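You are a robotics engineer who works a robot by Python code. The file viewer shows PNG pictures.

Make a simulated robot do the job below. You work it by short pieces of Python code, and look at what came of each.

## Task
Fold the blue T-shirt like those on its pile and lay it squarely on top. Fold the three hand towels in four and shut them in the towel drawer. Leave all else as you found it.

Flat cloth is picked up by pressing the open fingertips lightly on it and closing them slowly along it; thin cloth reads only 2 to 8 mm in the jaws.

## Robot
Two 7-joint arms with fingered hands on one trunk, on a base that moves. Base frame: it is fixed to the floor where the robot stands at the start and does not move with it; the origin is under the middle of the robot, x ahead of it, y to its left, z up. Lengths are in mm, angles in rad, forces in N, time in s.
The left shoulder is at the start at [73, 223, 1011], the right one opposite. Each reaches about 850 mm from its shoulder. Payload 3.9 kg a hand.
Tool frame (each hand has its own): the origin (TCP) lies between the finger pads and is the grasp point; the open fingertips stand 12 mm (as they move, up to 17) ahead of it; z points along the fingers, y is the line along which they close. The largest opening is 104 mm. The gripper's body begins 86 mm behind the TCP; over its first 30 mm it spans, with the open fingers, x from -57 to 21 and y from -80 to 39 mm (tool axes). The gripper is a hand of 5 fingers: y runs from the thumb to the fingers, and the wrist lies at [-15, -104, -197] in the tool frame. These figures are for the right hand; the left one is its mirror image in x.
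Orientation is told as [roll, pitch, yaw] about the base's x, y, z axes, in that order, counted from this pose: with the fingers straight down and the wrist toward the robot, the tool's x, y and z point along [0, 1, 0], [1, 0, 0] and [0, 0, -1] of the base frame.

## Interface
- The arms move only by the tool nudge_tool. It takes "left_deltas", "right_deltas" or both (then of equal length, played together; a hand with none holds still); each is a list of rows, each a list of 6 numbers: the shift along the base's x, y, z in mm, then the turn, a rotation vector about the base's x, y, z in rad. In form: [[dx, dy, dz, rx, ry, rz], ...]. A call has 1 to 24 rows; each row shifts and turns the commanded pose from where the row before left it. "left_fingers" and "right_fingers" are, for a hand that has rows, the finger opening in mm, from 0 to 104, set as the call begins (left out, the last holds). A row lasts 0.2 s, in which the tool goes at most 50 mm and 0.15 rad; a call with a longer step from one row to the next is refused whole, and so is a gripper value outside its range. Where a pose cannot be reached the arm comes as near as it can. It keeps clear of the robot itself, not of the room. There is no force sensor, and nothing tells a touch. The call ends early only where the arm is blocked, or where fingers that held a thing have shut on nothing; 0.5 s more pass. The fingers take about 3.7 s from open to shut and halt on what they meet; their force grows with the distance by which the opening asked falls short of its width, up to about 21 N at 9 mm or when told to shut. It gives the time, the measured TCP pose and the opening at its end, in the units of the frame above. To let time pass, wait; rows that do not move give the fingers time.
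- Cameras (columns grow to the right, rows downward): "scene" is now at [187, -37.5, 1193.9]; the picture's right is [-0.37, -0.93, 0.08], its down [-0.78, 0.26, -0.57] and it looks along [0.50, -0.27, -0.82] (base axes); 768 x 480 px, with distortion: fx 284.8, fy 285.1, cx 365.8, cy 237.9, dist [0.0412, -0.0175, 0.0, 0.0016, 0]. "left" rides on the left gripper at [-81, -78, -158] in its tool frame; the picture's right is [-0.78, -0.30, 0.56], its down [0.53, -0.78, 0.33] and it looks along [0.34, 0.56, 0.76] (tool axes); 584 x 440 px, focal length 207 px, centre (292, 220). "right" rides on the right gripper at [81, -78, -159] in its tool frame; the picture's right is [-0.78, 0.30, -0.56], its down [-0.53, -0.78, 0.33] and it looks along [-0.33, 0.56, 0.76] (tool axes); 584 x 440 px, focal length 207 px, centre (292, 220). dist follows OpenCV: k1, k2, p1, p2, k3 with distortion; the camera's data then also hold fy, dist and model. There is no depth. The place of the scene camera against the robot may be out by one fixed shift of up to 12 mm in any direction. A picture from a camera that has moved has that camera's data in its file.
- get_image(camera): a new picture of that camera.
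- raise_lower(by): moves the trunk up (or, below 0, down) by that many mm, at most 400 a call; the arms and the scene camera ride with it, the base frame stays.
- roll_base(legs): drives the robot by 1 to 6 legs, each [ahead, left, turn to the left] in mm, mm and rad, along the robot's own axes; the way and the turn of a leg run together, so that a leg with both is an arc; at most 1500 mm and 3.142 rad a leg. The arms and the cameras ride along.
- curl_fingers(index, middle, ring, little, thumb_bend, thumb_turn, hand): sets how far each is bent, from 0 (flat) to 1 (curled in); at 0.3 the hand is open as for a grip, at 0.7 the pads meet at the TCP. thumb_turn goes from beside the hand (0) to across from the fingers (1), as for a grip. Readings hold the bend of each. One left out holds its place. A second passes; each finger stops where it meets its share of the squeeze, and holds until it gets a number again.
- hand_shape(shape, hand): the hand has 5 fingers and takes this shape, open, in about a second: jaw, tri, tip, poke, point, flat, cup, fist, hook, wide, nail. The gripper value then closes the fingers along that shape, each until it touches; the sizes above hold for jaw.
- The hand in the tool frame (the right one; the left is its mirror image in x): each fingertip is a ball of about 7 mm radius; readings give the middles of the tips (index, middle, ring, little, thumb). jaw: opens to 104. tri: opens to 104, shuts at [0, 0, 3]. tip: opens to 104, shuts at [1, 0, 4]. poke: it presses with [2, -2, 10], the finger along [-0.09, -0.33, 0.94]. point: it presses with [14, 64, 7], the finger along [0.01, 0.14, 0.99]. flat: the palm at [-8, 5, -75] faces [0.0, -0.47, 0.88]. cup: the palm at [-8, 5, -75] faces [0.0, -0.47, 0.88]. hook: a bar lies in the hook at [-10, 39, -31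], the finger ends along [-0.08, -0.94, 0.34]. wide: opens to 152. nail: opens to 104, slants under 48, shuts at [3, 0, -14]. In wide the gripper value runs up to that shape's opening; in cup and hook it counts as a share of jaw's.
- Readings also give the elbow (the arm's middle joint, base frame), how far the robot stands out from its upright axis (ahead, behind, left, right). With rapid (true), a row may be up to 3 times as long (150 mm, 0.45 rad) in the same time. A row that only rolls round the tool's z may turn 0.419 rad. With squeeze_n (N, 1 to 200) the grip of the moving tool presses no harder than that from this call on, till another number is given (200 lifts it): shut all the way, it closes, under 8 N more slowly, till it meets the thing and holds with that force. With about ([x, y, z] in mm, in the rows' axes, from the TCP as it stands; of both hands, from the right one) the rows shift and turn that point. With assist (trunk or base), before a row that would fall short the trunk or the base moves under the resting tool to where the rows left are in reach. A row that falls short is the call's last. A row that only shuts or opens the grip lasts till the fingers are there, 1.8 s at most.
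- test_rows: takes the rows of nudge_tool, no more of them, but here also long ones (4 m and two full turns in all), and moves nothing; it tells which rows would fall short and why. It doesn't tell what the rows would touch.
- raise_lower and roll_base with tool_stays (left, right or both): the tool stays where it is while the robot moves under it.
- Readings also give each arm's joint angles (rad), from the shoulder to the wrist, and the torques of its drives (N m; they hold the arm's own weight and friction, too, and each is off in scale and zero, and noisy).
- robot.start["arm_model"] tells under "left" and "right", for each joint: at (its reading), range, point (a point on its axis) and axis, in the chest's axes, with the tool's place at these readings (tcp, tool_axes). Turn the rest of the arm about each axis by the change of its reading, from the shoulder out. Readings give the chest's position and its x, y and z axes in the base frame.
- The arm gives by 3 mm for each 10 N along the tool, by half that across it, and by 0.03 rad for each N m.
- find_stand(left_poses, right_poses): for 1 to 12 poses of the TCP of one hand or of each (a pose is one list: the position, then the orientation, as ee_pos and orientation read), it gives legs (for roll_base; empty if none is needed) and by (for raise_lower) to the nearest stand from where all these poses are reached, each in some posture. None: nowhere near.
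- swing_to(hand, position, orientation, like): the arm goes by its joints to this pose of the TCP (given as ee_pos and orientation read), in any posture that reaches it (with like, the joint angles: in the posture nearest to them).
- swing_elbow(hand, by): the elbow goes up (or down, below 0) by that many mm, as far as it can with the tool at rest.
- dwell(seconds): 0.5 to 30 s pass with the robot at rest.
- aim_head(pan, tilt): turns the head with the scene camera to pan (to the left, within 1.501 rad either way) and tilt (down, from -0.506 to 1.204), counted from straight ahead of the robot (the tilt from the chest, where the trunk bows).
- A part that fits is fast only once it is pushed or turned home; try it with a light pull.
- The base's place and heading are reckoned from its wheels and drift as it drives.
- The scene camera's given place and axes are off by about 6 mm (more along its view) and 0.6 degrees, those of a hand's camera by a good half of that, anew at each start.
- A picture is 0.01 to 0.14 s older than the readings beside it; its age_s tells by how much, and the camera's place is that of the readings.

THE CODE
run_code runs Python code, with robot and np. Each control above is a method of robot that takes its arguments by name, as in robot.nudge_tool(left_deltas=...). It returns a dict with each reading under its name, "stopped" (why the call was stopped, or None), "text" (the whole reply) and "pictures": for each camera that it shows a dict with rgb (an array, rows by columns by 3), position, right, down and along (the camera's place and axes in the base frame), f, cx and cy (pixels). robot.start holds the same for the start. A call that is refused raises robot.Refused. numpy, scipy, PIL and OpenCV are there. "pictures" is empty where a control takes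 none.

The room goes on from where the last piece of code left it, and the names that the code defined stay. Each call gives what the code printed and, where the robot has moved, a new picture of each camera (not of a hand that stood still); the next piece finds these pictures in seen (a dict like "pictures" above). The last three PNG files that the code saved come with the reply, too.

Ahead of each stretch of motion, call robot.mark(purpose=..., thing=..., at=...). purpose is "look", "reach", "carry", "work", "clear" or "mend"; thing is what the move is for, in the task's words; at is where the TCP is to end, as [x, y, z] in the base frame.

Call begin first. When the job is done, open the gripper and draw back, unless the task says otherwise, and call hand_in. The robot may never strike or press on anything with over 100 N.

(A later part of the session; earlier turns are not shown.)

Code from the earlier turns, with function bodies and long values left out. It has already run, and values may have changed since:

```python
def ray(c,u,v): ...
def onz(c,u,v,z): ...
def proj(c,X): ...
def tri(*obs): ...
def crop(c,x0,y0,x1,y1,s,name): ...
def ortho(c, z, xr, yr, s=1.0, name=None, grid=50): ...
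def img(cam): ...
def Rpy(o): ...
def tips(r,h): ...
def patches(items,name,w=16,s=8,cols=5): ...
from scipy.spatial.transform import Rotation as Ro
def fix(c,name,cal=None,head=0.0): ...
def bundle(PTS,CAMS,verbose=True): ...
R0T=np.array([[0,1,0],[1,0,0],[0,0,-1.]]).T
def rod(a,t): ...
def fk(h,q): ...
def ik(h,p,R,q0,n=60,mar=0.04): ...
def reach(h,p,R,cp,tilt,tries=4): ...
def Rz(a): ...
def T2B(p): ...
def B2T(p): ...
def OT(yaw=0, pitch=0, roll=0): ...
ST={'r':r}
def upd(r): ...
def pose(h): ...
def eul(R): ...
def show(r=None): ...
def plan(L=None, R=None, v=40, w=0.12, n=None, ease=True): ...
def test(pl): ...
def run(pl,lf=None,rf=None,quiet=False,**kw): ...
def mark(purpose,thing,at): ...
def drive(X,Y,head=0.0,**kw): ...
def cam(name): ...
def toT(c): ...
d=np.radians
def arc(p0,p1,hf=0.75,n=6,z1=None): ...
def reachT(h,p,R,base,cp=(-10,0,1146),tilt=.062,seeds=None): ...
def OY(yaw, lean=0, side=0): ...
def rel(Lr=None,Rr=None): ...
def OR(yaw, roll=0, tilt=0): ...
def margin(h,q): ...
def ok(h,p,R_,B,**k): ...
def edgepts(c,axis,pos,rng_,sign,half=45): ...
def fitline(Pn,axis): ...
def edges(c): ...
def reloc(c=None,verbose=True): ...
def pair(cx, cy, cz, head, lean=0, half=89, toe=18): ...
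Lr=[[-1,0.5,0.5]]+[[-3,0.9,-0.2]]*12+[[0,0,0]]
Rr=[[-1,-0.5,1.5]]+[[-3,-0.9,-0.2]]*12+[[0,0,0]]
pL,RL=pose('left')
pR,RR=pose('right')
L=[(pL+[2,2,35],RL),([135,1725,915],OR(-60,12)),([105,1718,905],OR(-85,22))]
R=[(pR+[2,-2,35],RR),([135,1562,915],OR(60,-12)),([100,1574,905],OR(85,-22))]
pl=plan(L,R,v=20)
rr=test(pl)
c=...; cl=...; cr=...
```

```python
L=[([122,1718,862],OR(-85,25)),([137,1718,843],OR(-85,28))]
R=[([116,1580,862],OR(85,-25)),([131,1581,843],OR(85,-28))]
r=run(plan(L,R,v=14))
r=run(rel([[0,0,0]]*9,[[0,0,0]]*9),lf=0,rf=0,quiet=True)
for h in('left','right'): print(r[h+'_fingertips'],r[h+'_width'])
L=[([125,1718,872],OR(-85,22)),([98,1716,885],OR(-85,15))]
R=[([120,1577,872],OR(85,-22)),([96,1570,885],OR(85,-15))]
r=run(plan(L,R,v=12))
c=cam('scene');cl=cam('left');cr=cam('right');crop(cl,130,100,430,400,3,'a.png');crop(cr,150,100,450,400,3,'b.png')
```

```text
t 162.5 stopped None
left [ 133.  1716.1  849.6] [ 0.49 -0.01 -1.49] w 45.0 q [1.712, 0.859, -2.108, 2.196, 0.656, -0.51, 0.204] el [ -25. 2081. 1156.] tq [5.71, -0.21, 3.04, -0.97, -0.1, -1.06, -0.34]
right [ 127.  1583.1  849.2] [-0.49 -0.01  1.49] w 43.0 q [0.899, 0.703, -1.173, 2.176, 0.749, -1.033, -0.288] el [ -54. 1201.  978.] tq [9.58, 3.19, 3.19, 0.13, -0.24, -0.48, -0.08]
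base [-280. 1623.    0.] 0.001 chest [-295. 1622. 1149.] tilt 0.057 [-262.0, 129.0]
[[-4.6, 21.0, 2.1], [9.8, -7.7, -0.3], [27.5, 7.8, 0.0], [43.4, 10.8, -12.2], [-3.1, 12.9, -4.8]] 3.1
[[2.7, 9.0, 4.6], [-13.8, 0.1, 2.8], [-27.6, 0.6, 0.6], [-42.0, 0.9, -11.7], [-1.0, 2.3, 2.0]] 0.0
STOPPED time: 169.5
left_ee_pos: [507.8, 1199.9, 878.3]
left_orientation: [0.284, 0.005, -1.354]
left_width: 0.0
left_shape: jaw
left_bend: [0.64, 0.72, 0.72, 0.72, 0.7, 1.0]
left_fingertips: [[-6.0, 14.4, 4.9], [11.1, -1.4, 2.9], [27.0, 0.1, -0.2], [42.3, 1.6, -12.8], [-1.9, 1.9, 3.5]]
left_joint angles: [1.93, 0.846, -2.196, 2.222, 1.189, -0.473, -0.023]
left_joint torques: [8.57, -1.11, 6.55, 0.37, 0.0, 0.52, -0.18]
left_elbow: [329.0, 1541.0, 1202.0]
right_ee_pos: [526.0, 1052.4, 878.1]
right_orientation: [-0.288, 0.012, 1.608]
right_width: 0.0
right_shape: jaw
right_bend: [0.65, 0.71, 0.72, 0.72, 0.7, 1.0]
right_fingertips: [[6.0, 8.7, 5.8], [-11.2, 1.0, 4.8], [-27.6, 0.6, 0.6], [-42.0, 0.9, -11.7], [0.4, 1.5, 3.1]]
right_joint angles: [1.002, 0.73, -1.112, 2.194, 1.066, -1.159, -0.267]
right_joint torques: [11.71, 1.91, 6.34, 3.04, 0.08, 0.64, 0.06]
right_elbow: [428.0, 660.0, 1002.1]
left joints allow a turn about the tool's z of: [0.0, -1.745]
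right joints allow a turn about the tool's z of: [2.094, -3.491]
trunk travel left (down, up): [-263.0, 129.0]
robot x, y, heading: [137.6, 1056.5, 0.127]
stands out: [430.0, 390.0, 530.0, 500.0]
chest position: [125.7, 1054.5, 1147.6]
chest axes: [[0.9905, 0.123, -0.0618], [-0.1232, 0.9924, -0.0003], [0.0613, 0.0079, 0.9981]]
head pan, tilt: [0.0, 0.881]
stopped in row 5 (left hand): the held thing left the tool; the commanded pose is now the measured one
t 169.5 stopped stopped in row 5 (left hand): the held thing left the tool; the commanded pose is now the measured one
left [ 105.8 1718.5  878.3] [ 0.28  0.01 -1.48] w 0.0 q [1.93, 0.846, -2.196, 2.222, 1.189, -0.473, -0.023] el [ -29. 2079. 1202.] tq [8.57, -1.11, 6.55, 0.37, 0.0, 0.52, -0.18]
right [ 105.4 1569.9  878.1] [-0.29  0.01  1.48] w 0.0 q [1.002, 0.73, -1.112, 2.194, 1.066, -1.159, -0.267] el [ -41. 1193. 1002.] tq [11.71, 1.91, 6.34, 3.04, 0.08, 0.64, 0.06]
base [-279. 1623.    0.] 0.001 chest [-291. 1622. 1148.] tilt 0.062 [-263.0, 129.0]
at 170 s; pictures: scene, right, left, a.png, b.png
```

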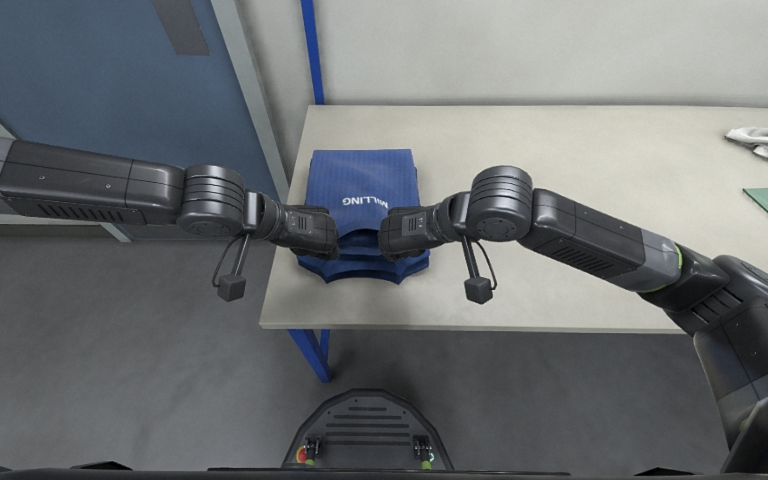

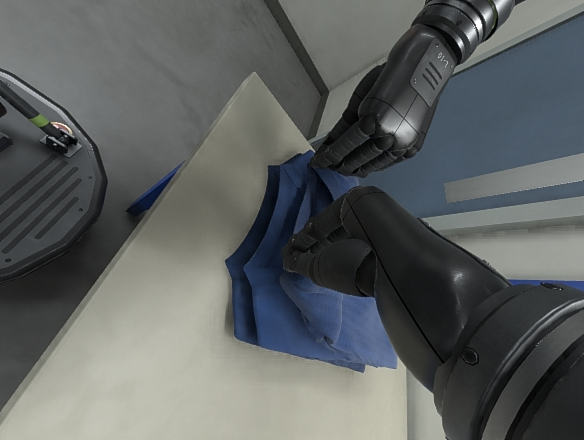

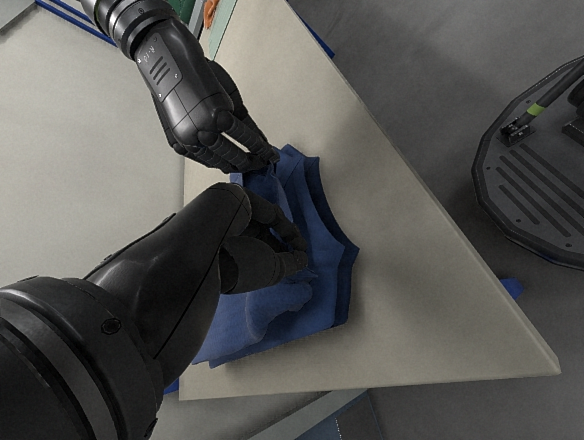

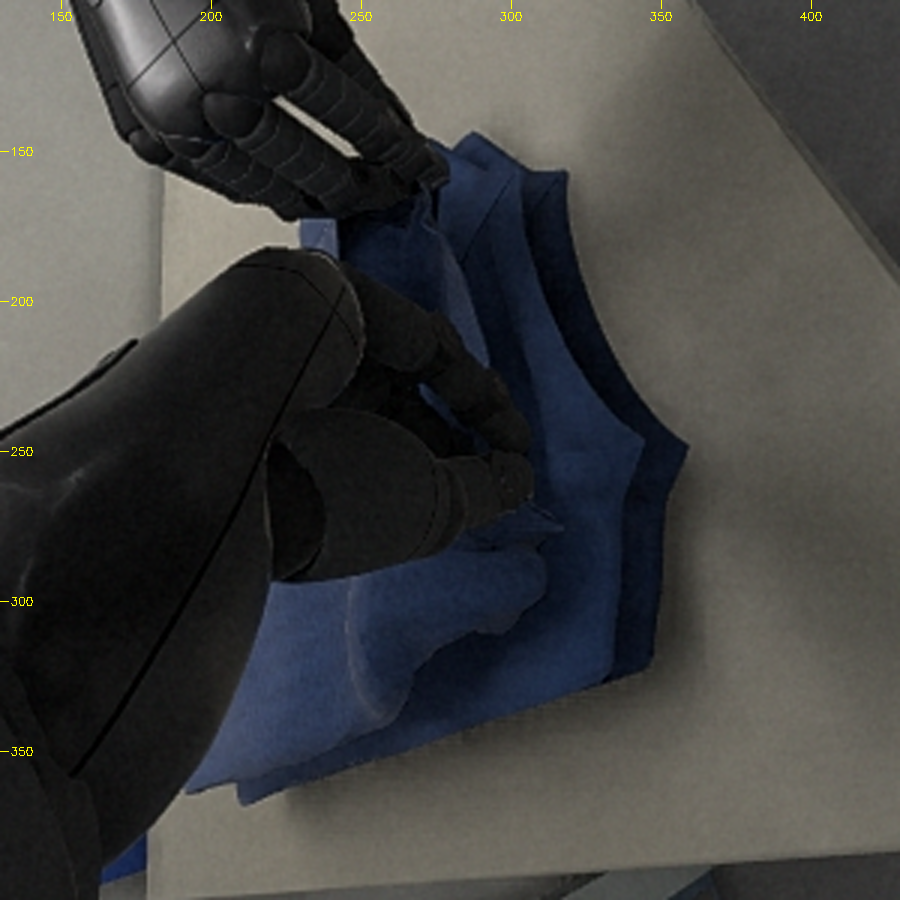

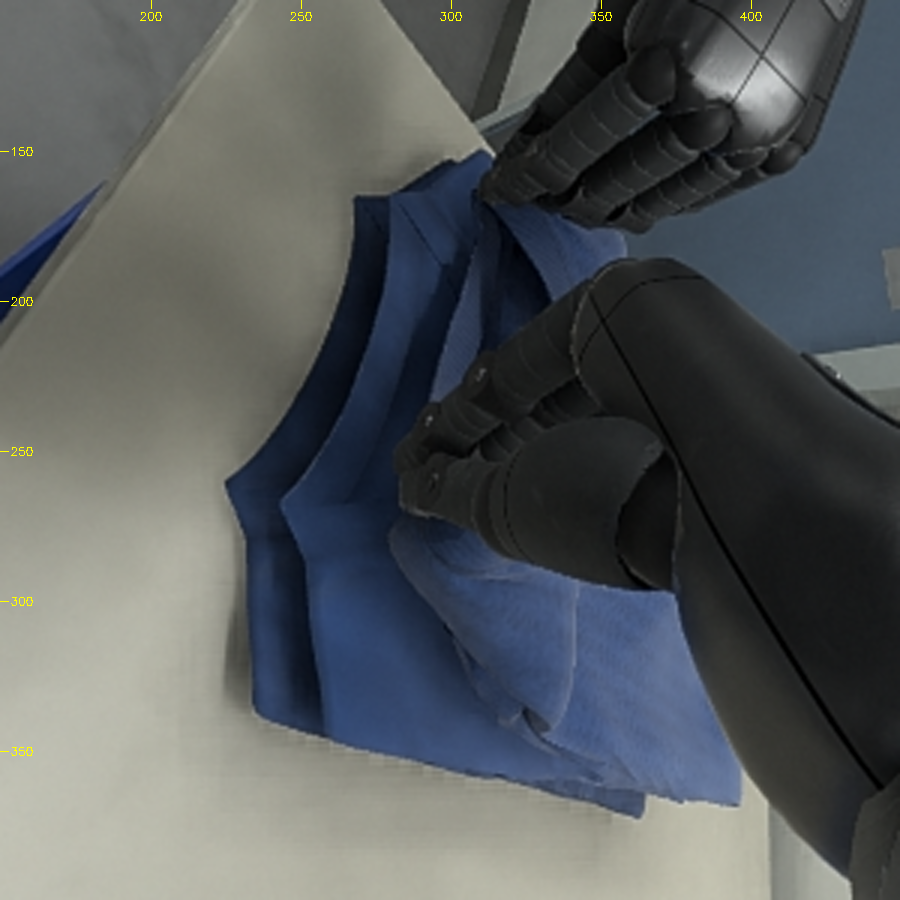

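```python
crop(c,285,180,440,295,7,'c.png');crop(cl,260,225,340,305,10,'a.png');crop(cr,270,140,370,240,8,'b.png')
print(tri((cl,316,275),(cr,310,168)), B2T(tips(ST['r'],'left')).round())
```

```text
(array([ 123.8, 1726.8,  840.3]), [2.8, 2.8]) [[ 103. 1704.  872.]
 [ 117. 1721.  879.]
 [ 132. 1721.  886.]
 [ 143. 1720.  902.]
 [ 105. 1717.  874.]]
at 170 s; pictures: c.png, a.png, b.png
```

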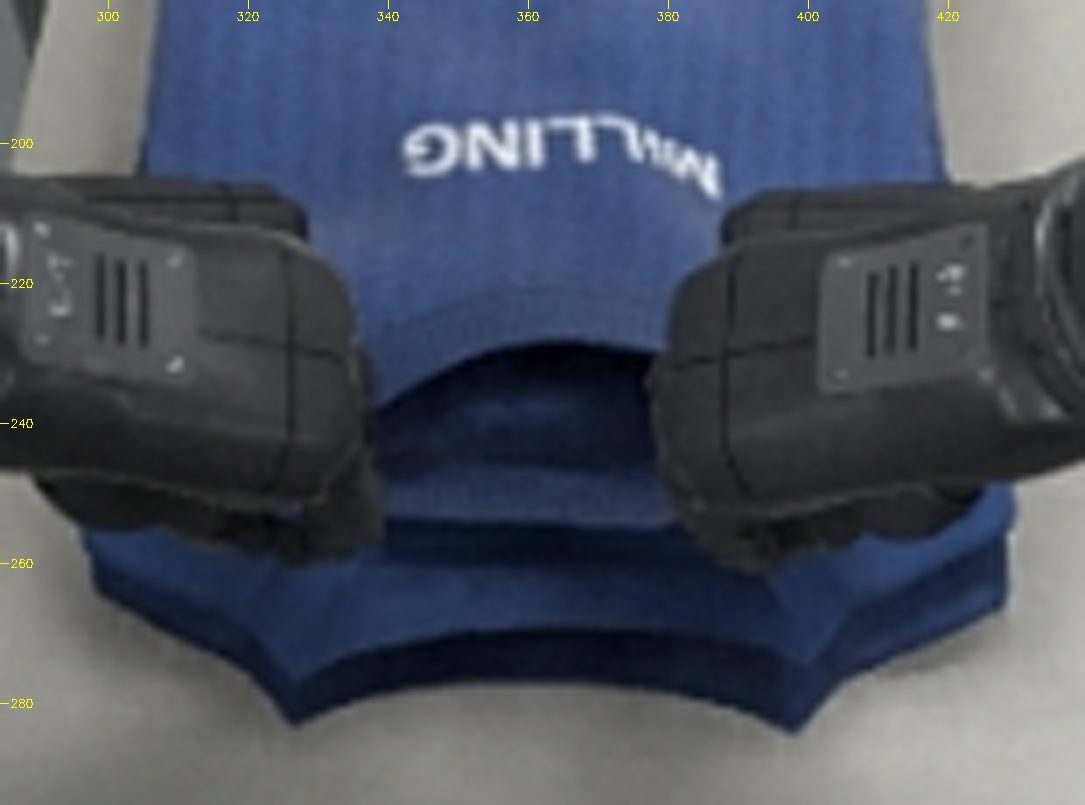

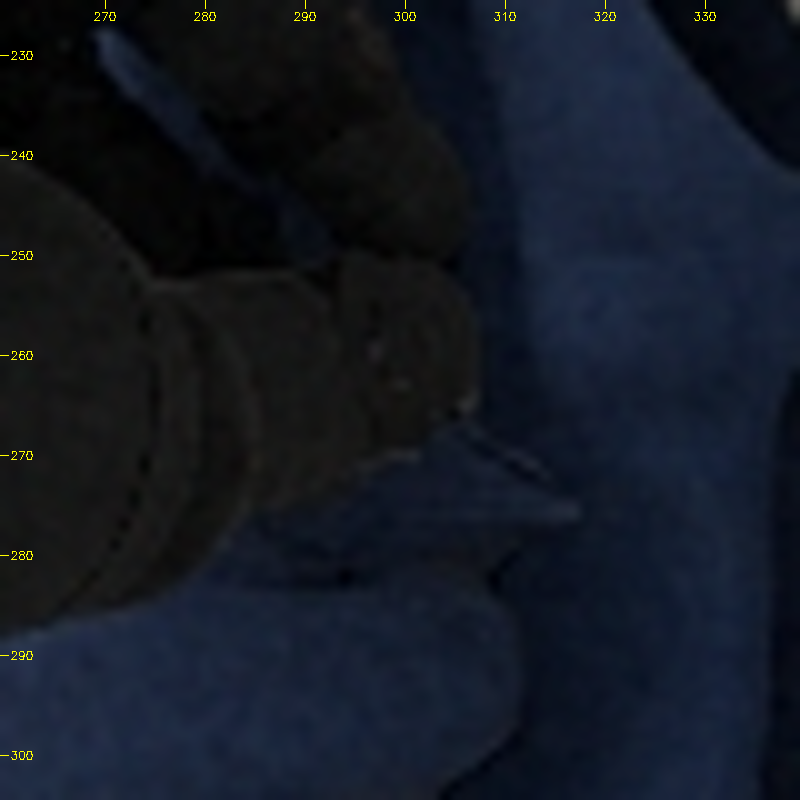

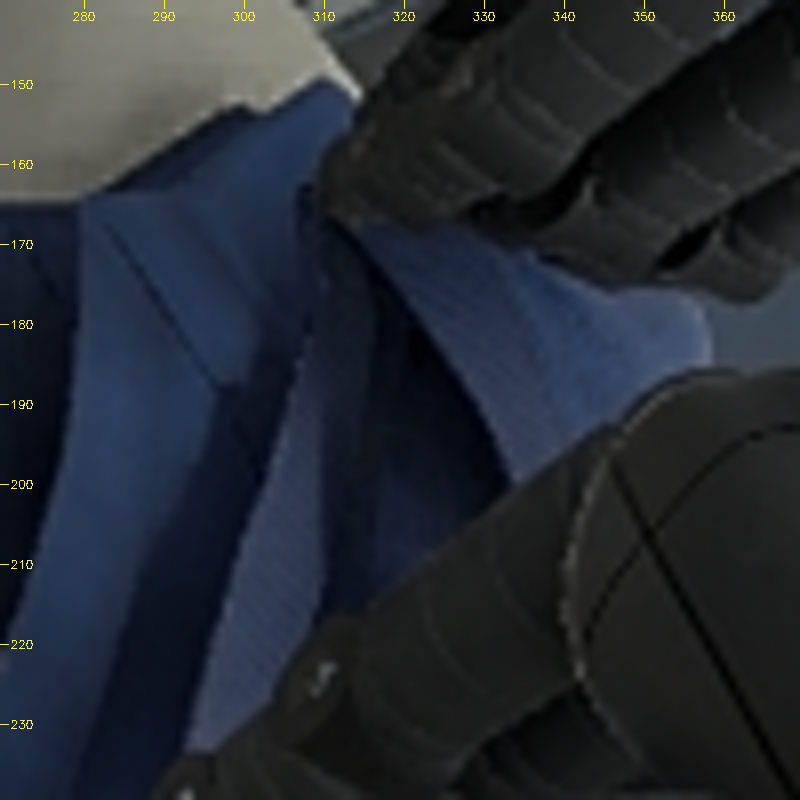

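```python
r=run(plan([([95,1735,890],OR(-85,15))],[([92,1566,856],OR(85,-15))],v=10),quiet=True,lf=44)
L=[([92,1745,895],OR(-85,15)),([85,1765,905],OR(-80,12)),([70,1800,925],OR(-65,10))]
R=[([88,1564,857],OR(85,-15)),([76,1556,872],OR(85,-15)),([70,1480,925],OR(65,-10))]
r=run(plan(L,R,v=12),rf=44)
c=cam('scene');cl=cam('left');cr=cam('right');crop(c,285,130,440,295,6,'c.png');crop(cl,130,50,430,350,3,'a.png');crop(cr,150,50,450,350,3,'b.png')
```

```text
t 175.2 stopped None
left [  71.1 1800.1  924.3] [ 0.17 -0.   -1.14] w 43.4 q [2.016, 1.234, -2.103, 2.402, 1.321, -0.721, 0.051] el [-132. 2148. 1184.] tq [5.9, -3.02, 6.28, 0.26, 0.04, 0.76, -0.26]
right [  69.5 1479.9  925. ] [-0.18  0.    1.14] w 44.2 q [0.97, 1.049, -0.929, 2.419, 1.175, -1.203, 0.058] el [-106. 1123. 1047.] tq [9.5, 3.16, 6.06, 1.73, -0.13, 0.67, 0.03]
base [-279. 1623.    0.] 0.001 chest [-292. 1622. 1148.] tilt 0.061 [-263.0, 129.0]
at 175 s; pictures: scene, right, left, c.png, a.png, b.png
```

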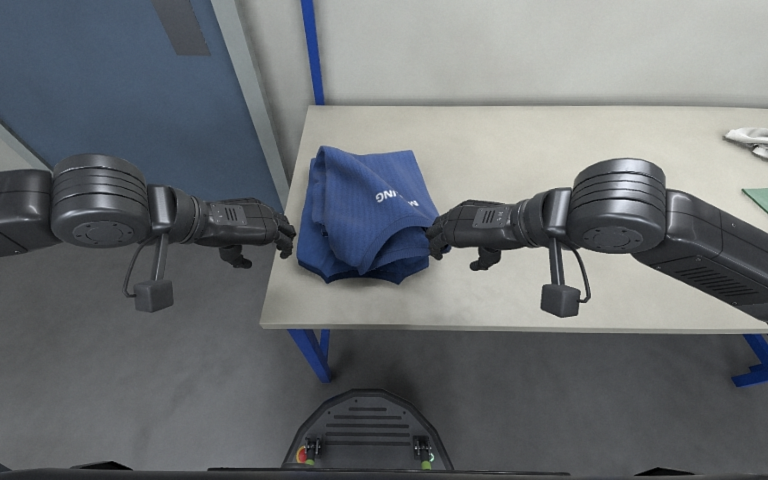

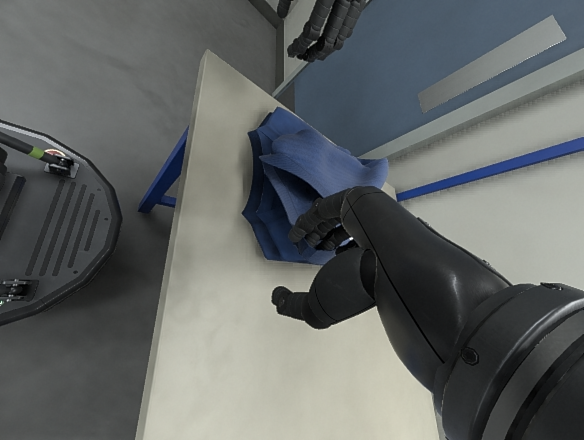

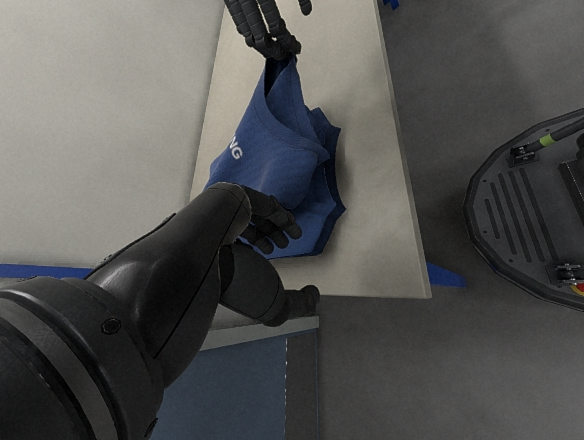

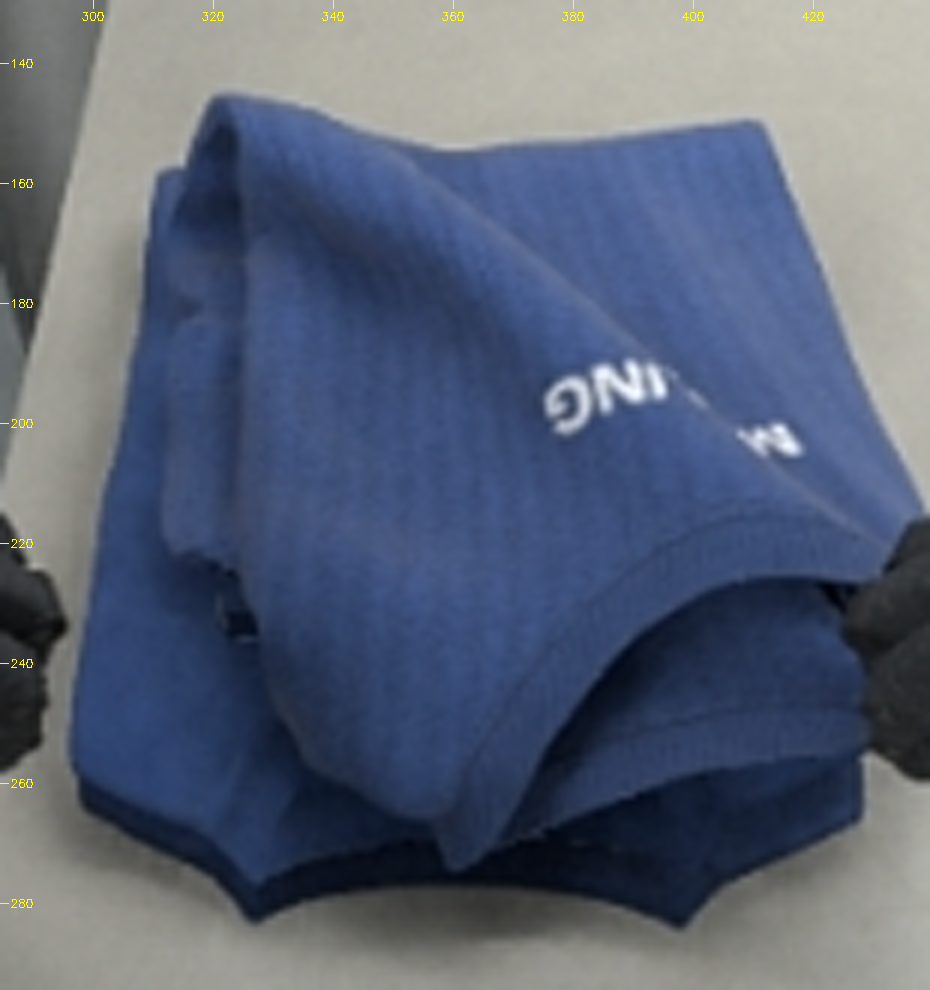

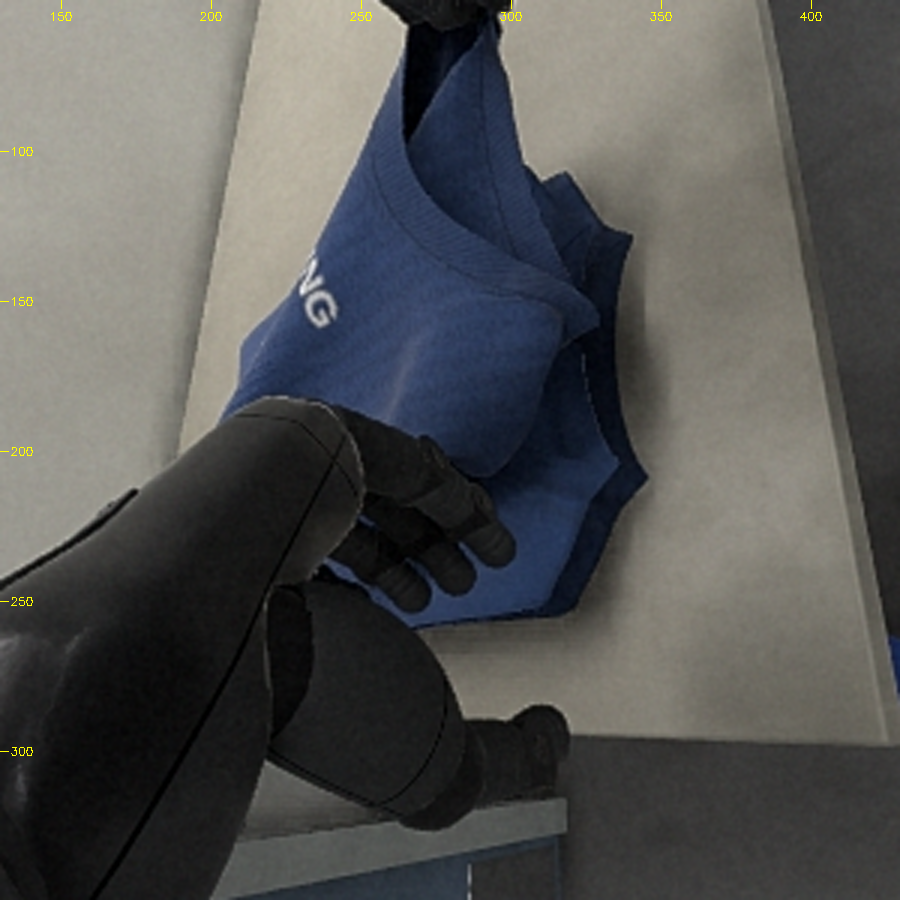

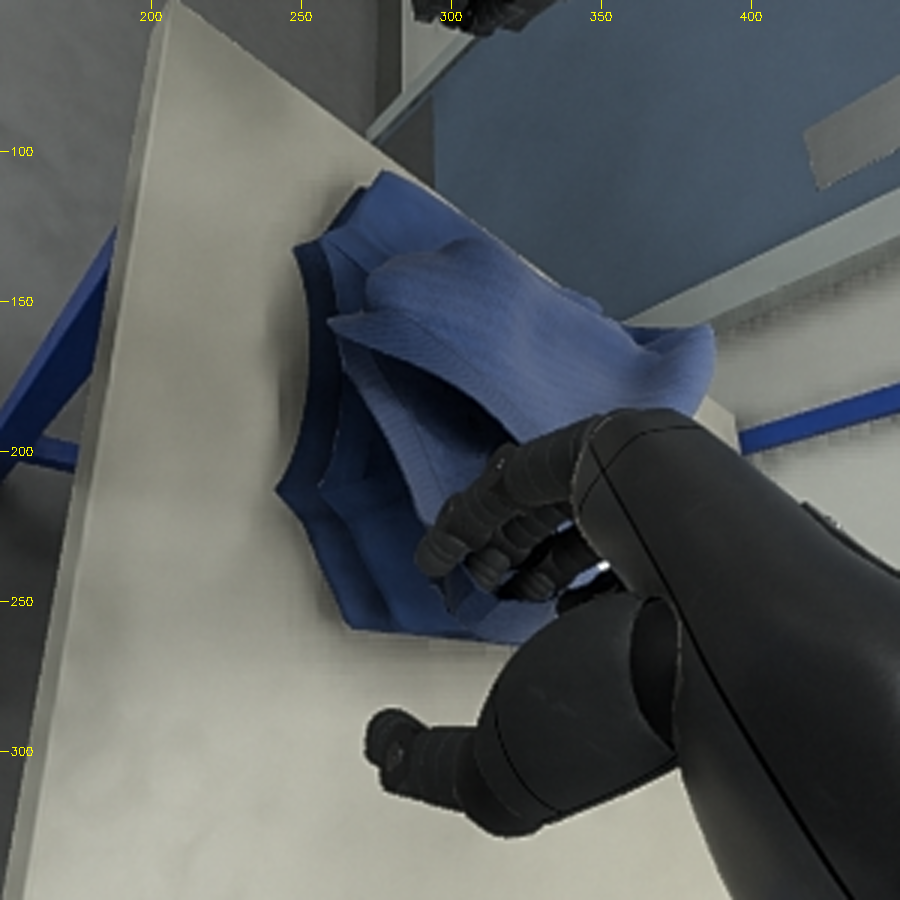

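```python
print('ear',tri((c,360,274),(cl,329,158),(cr,259,156)))
print('band inner junction',tri((c,371,262),(cl,314,144),(cr,281,171)))
print('shoulder bulge',tri((c,336,258),(cl,295,208),(cr,303,129)))
print(B2T(tips(ST['r'],'right')).round())
crop(cl,230,10,350,130,7,'a.png');crop(c,400,190,480,280,9,'b.png');crop(cr,250,190,370,280,8,'c.png')
```

```text
ear (array([  84. , 1642.6,  840. ]), [0.9, 0.6, 0.6])
band inner junction (array([ 103.2, 1619.4,  857.7]), [2.5, 4.4, 6.8])
shoulder bulge (array([ 129.6, 1702.4,  862. ]), [23.7, 12.9, 19.3])
[[  77. 1508.  920.]
 [  93. 1501.  923.]
 [ 106. 1496.  930.]
 [ 119. 1493.  944.]
 [  57. 1452.  922.]]
at 175 s; pictures: a.png, b.png, c.png
```

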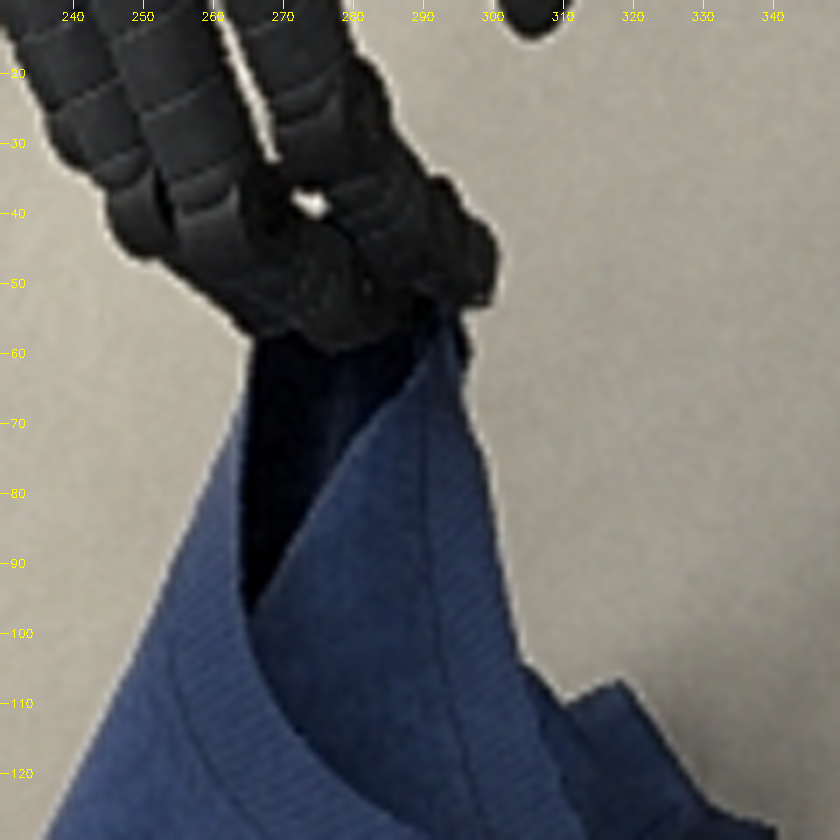

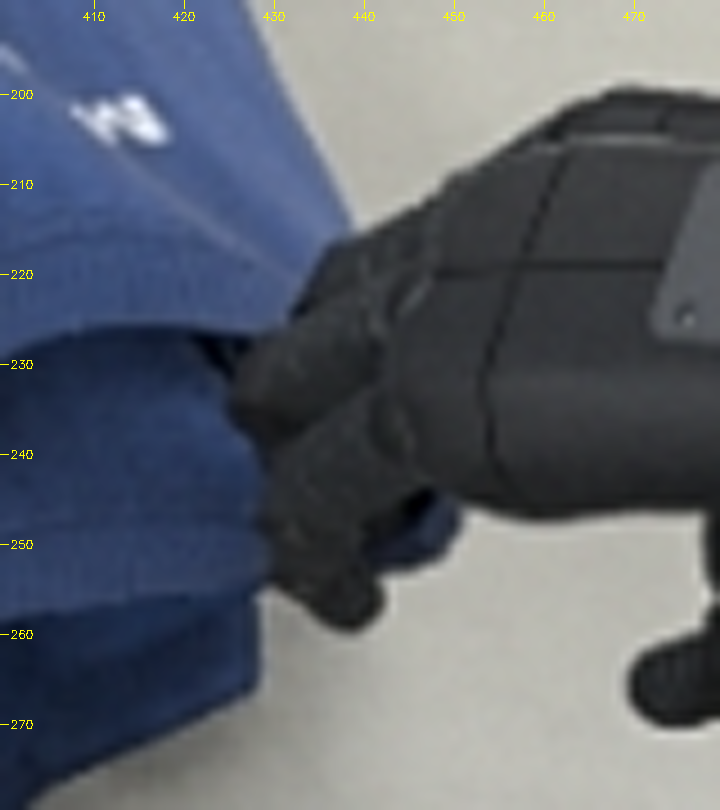

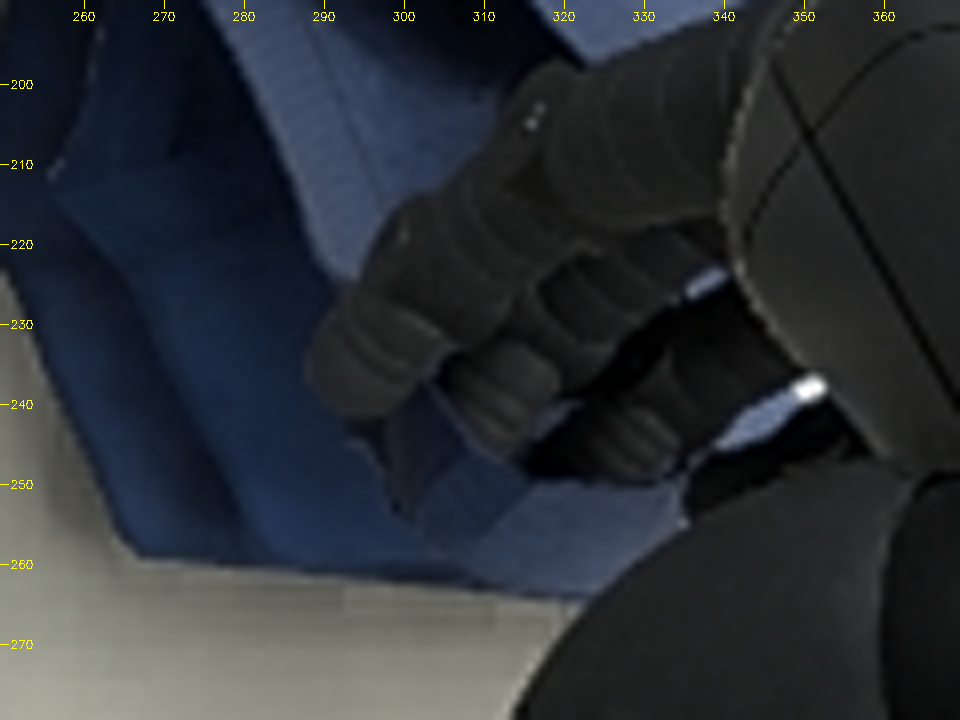

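```python
def OP(yaw,pitch,roll=0): return Rz(d(yaw))@Ro.from_euler('y',-d(pitch)).as_matrix()@Ro.from_euler('x',d(roll)).as_matrix()@R0T
mark("mend","blue T-shirt, lay the top half straight",[104,1643,846])
RLg=OP(-25,48)
L=[([45,1720,895],OP(-38,32)),([52,1662,850],RLg),([104,1643,846],RLg)]
Lall=L+[([106,1690,900],OP(-20,45)),([104,1712,855],OP(-20,45))]
rr=test(plan(Lall,None,v=25))
if 'every row' in rr['text']:
    r=run(plan(L,None,v=22),lf=50)
    print(B2T(tips(r,'left')).round())
    c=cam('scene');cl=cam('left');cr=cam('right');crop(cl,200,140,420,360,4,'a.png');crop(cr,190,70,370,250,4,'b.png')
```

```text
N 19 left hand would fall short: row 3, 4, 5, 6, 7, 8, 9, 10 (row 3: joint 4 at its end (1 is at the shoulder); short by 6.0 mm and 0.052 rad; another posture of the arm reaches the last pose; with assist the robot looks for a place from which the rows are in reach)
left fingertips at the last pose, as now bent (base frame): [[528.0, 1182.0, 873.0], [531.0, 1199.0, 873.0], [532.0, 1215.0, 876.0], [529.0, 1231.0, 887.0], [488.0, 1197.0, 832.0]]
at 175 s; pictures: scene
```

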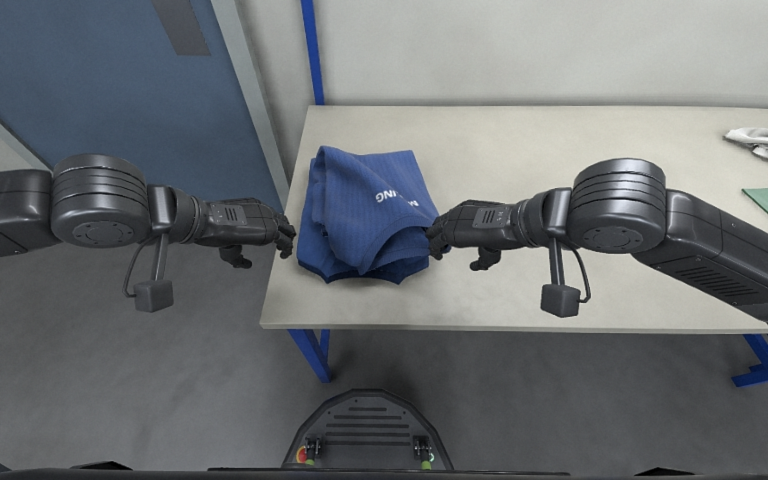

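```python
r=drive(-390,1623,0,tool_stays='both')
c=cam('scene');cl=cam('left');cr=cam('right'); print(edges(c))
print(proj(cl,[84,1642.6,840])[0],proj(cr,[84,1642.6,840])[0],proj(c,[84,1642.6,840])[0])
rr=test(plan(Lall,None,v=25))
if 'every row' in rr['text']:
    r=run(plan(L[:2],None,v=25),lf=50)
    c=cam('scene');cl=cam('left');cr=cam('right')
    patches([(k,*proj(k,[84,1642.6,840])[0][0]) for k in (c,cl,cr)],'a.png',w=24,s=8,cols=3)
```

```text
t 178.2 stopped None
left [  71.5 1801.4  924.3] [ 0.17  0.   -1.13] w 43.4 q [1.951, 1.009, -2.049, 2.002, 1.607, -0.651, -0.227] el [-180. 2114. 1197.] tq [9.15, -1.33, 7.8, -0.28, 0.06, 0.7, -0.07]
right [  72.4 1481.6  924.7] [-0.18  0.    1.14] w 44.5 q [1.073, 0.86, -0.946, 2.011, 1.257, -1.213, -0.199] el [-164. 1162. 1036.] tq [13.35, 2.13, 6.89, 2.45, 0.01, 0.72, 0.07]
base [-391. 1624.    0.] -0.005 chest [-401. 1622. 1148.] tilt 0.062 [-263.0, 128.0]
((array([-0.001,  0.665]), 83, (np.float64(950.0), np.float64(1770.0))), None, None)
[[330.068 155.999]] [[257.808 156.743]] [[361.251 229.304]]
N 19 every row is in reach
left fingertips at the last pose, as now bent (base frame): [[527.0, 1182.0, 873.0], [531.0, 1199.0, 873.0], [532.0, 1215.0, 876.0], [528.0, 1231.0, 887.0], [487.0, 1197.0, 832.0]]
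t 181.4 stopped None
left [  51.4 1661.9  850.7] [-0.01 -0.84 -0.43] w 49.4 q [0.661, 0.763, -1.405, 2.142, -0.812, -0.913, 1.602] el [-218. 2058.  942.] tq [6.64, 3.44, 5.47, 4.71, -0.88, -0.15, -0.21]
right [  71.8 1481.3  924.9] [-0.18  0.    1.14] w 44.2 q [1.072, 0.86, -0.946, 2.011, 1.257, -1.213, -0.199] el [-164. 1162. 1036.] tq [12.91, 2.42, 7.04, 1.95, 0.04, 0.71, 0.03]
base [-391. 1624.    0.] -0.005 chest [-401. 1622. 1148.] tilt 0.062 [-263.0, 128.0]
at 181 s; pictures: scene, left, a.png
```

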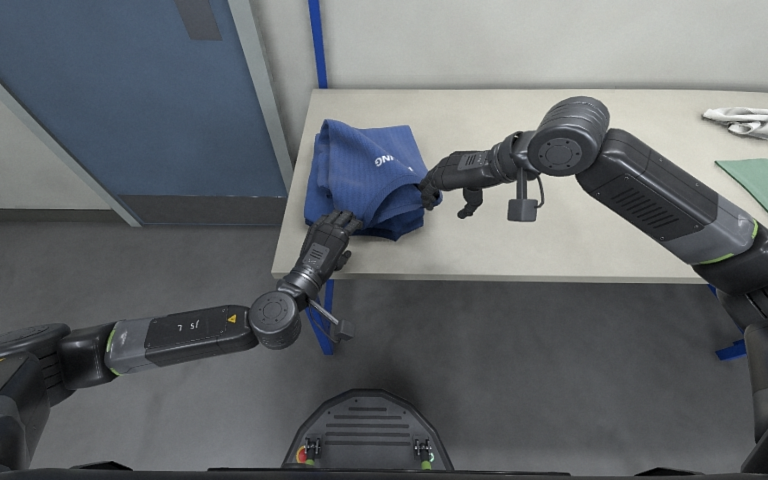

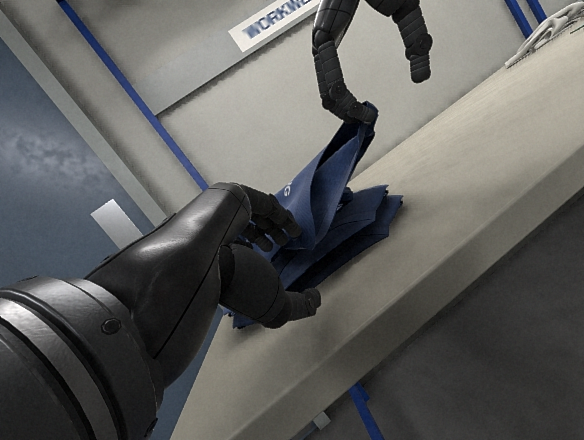

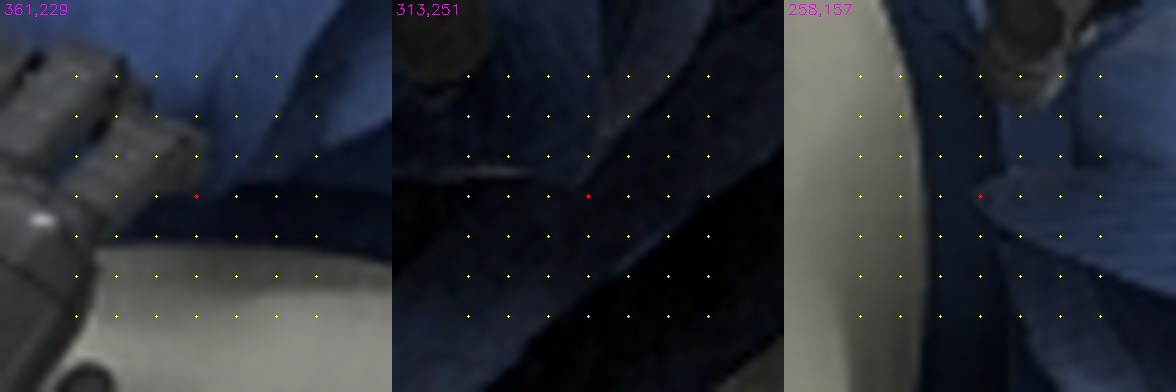

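```python
pR,RR=pose('right')
r=run(plan([([103,1642,846],RLg)],None,v=15)); print(B2T(tips(r,'left')).round())
r=run(rel([[0,0,0]]*10,[[1.1,2.3,0]]*8+[[0,0,0]]*2),lf=0,rf=0)
for h in('left','right'): print(r[h+'_fingertips'],r[h+'_width'])
c=cam('scene');cl=cam('left');cr=cam('right');crop(cl,230,80,420,340,4,'a.png');crop(cr,200,100,370,300,4,'b.png')
```

```text
t 182.8 stopped None
left [ 101.9 1642.2  845.4] [ 0.01 -0.83 -0.44] w 50.9 q [0.754, 0.661, -1.391, 1.977, -0.721, -0.843, 1.593] el [-187. 2031.  941.] tq [8.31, 1.58, 6.42, 3.88, -1.02, -0.52, -0.27]
right [  71.8 1481.1  924.8] [-0.18  0.    1.14] w 44.2 q [1.072, 0.86, -0.946, 2.011, 1.255, -1.211, -0.199] el [-164. 1162. 1036.] tq [13.15, 2.24, 7.0, 2.17, 0.12, 0.68, 0.04]
base [-391. 1624.    0.] -0.005 chest [-401. 1622. 1148.] tilt 0.061 [-263.0, 128.0]
[[ 121. 1627.  866.]
 [ 129. 1642.  866.]
 [ 133. 1658.  869.]
 [ 132. 1675.  880.]
 [  83. 1651.  818.]]
t 185.6 stopped None
left [ 103.1 1641.8  849.8] [ 0.01 -0.84 -0.44] w 7.0 q [0.757, 0.661, -1.388, 1.983, -0.721, -0.845, 1.592] el [-186. 2031.  942.] tq [5.77, 3.98, 2.8, 1.96, 0.44, -0.16, -0.34]
right [  80.8 1499.4  924.9] [-0.18  0.    1.14] w 0.0 q [1.093, 0.796, -0.965, 1.974, 1.223, -1.227, -0.178] el [-149. 1177. 1033.] tq [13.67, 2.54, 7.01, 2.12, 0.0, 0.7, 0.07]
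base [-391. 1624.    0.] -0.005 chest [-402. 1622. 1148.] tilt 0.061 [-263.0, 128.0]
[[-6.1, -1.2, 2.5], [10.8, 2.7, 3.1], [27.3, 0.4, 0.3], [41.9, 2.1, -11.9], [-0.9, -23.5, 2.7]] 7.0
[[7.2, 2.9, 3.8], [-12.5, 1.9, 4.4], [-28.3, 1.1, 1.2], [-43.3, 2.3, -12.1], [-0.4, -6.1, 3.9]] 0.0
at 186 s; pictures: scene, right, left, a.png, b.png
```

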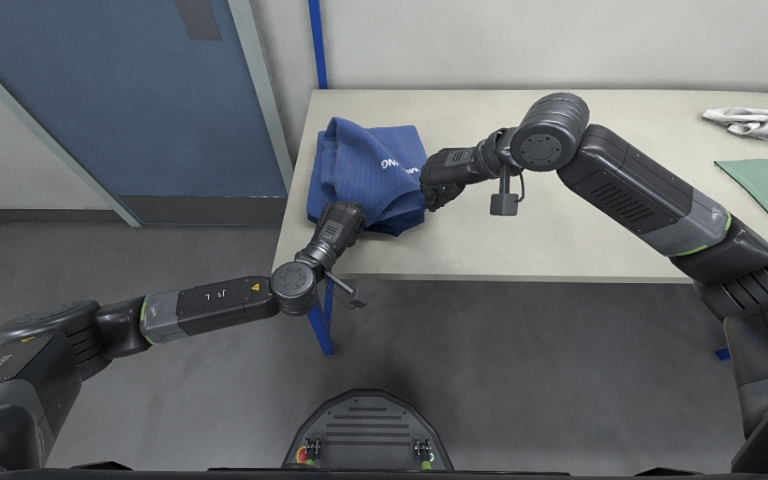

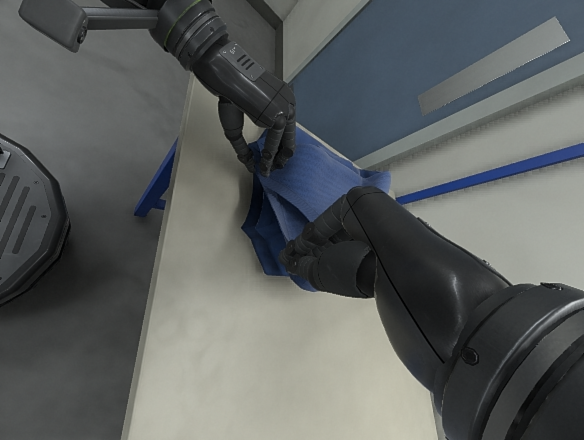

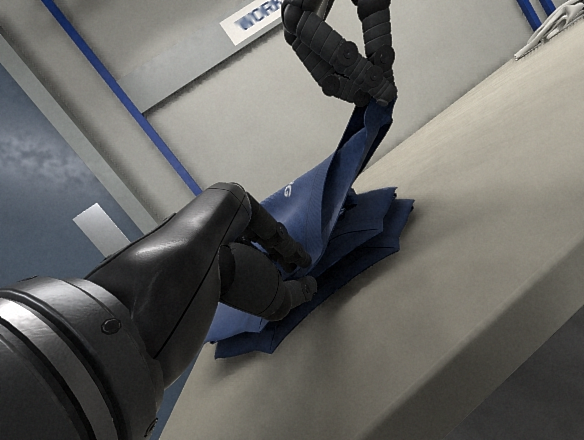

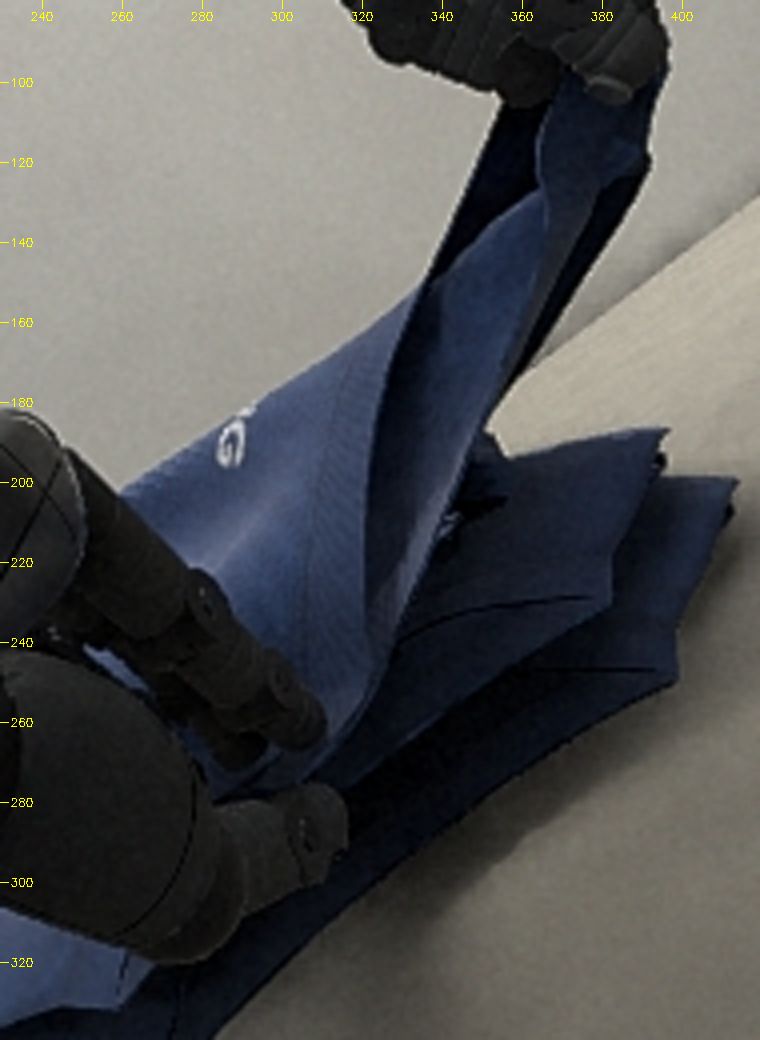

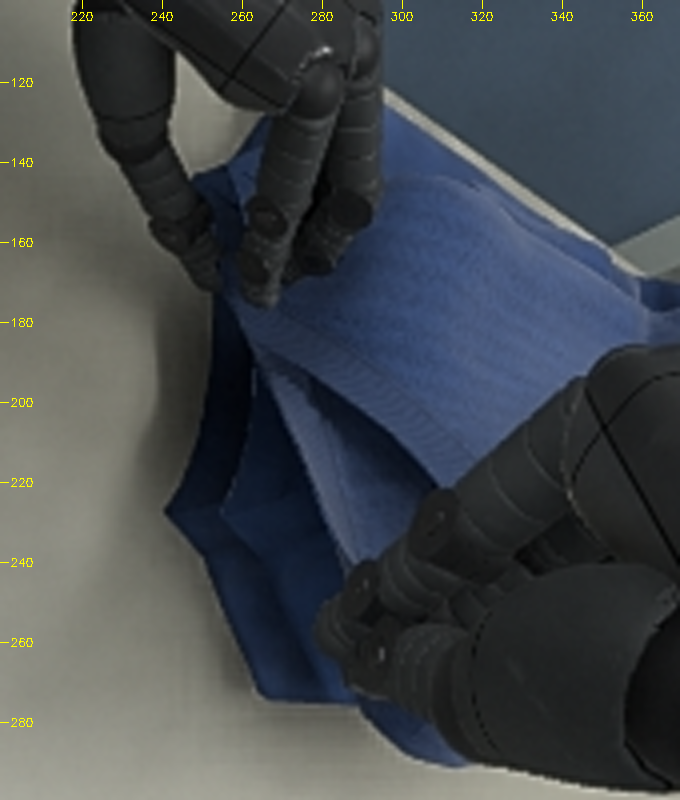

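```python
r=run(rel([[-4,1,2],[-4,1,3],[-1,0,5],[0,1,6],[0,2,7],[0,3,7]]))
print(r['left_fingertips'],r['left_width'])
c=cam('scene');cl=cam('left');cr=cam('right');crop(cl,230,80,420,340,4,'a.png');crop(cr,200,100,370,300,4,'b.png')
```

```text
t 188.5 stopped None
left [  93.8 1650.4  875.4] [ 0.01 -0.83 -0.44] w 0.0 q [0.78, 0.71, -1.372, 2.084, -0.634, -0.88, 1.524] el [-187. 2044.  953.] tq [7.28, 3.31, 6.56, 4.21, -0.97, -0.1, -0.16]
right [  81.2 1499.4  924.8] [-0.18  0.    1.14] w 0.0 q [1.093, 0.796, -0.963, 1.974, 1.223, -1.227, -0.176] el [-149. 1177. 1033.] tq [14.03, 2.19, 6.67, 2.25, -0.05, 0.68, 0.02]
base [-391. 1624.    0.] -0.005 chest [-401. 1622. 1148.] tilt 0.061 [-263.0, 128.0]
[[-6.9, -2.6, 3.1], [11.0, -1.3, 3.9], [27.0, -1.4, 0.6], [43.3, 3.0, -12.4], [0.6, -15.9, 2.7]] 0.0
at 189 s; pictures: scene, left, a.png, b.png
```

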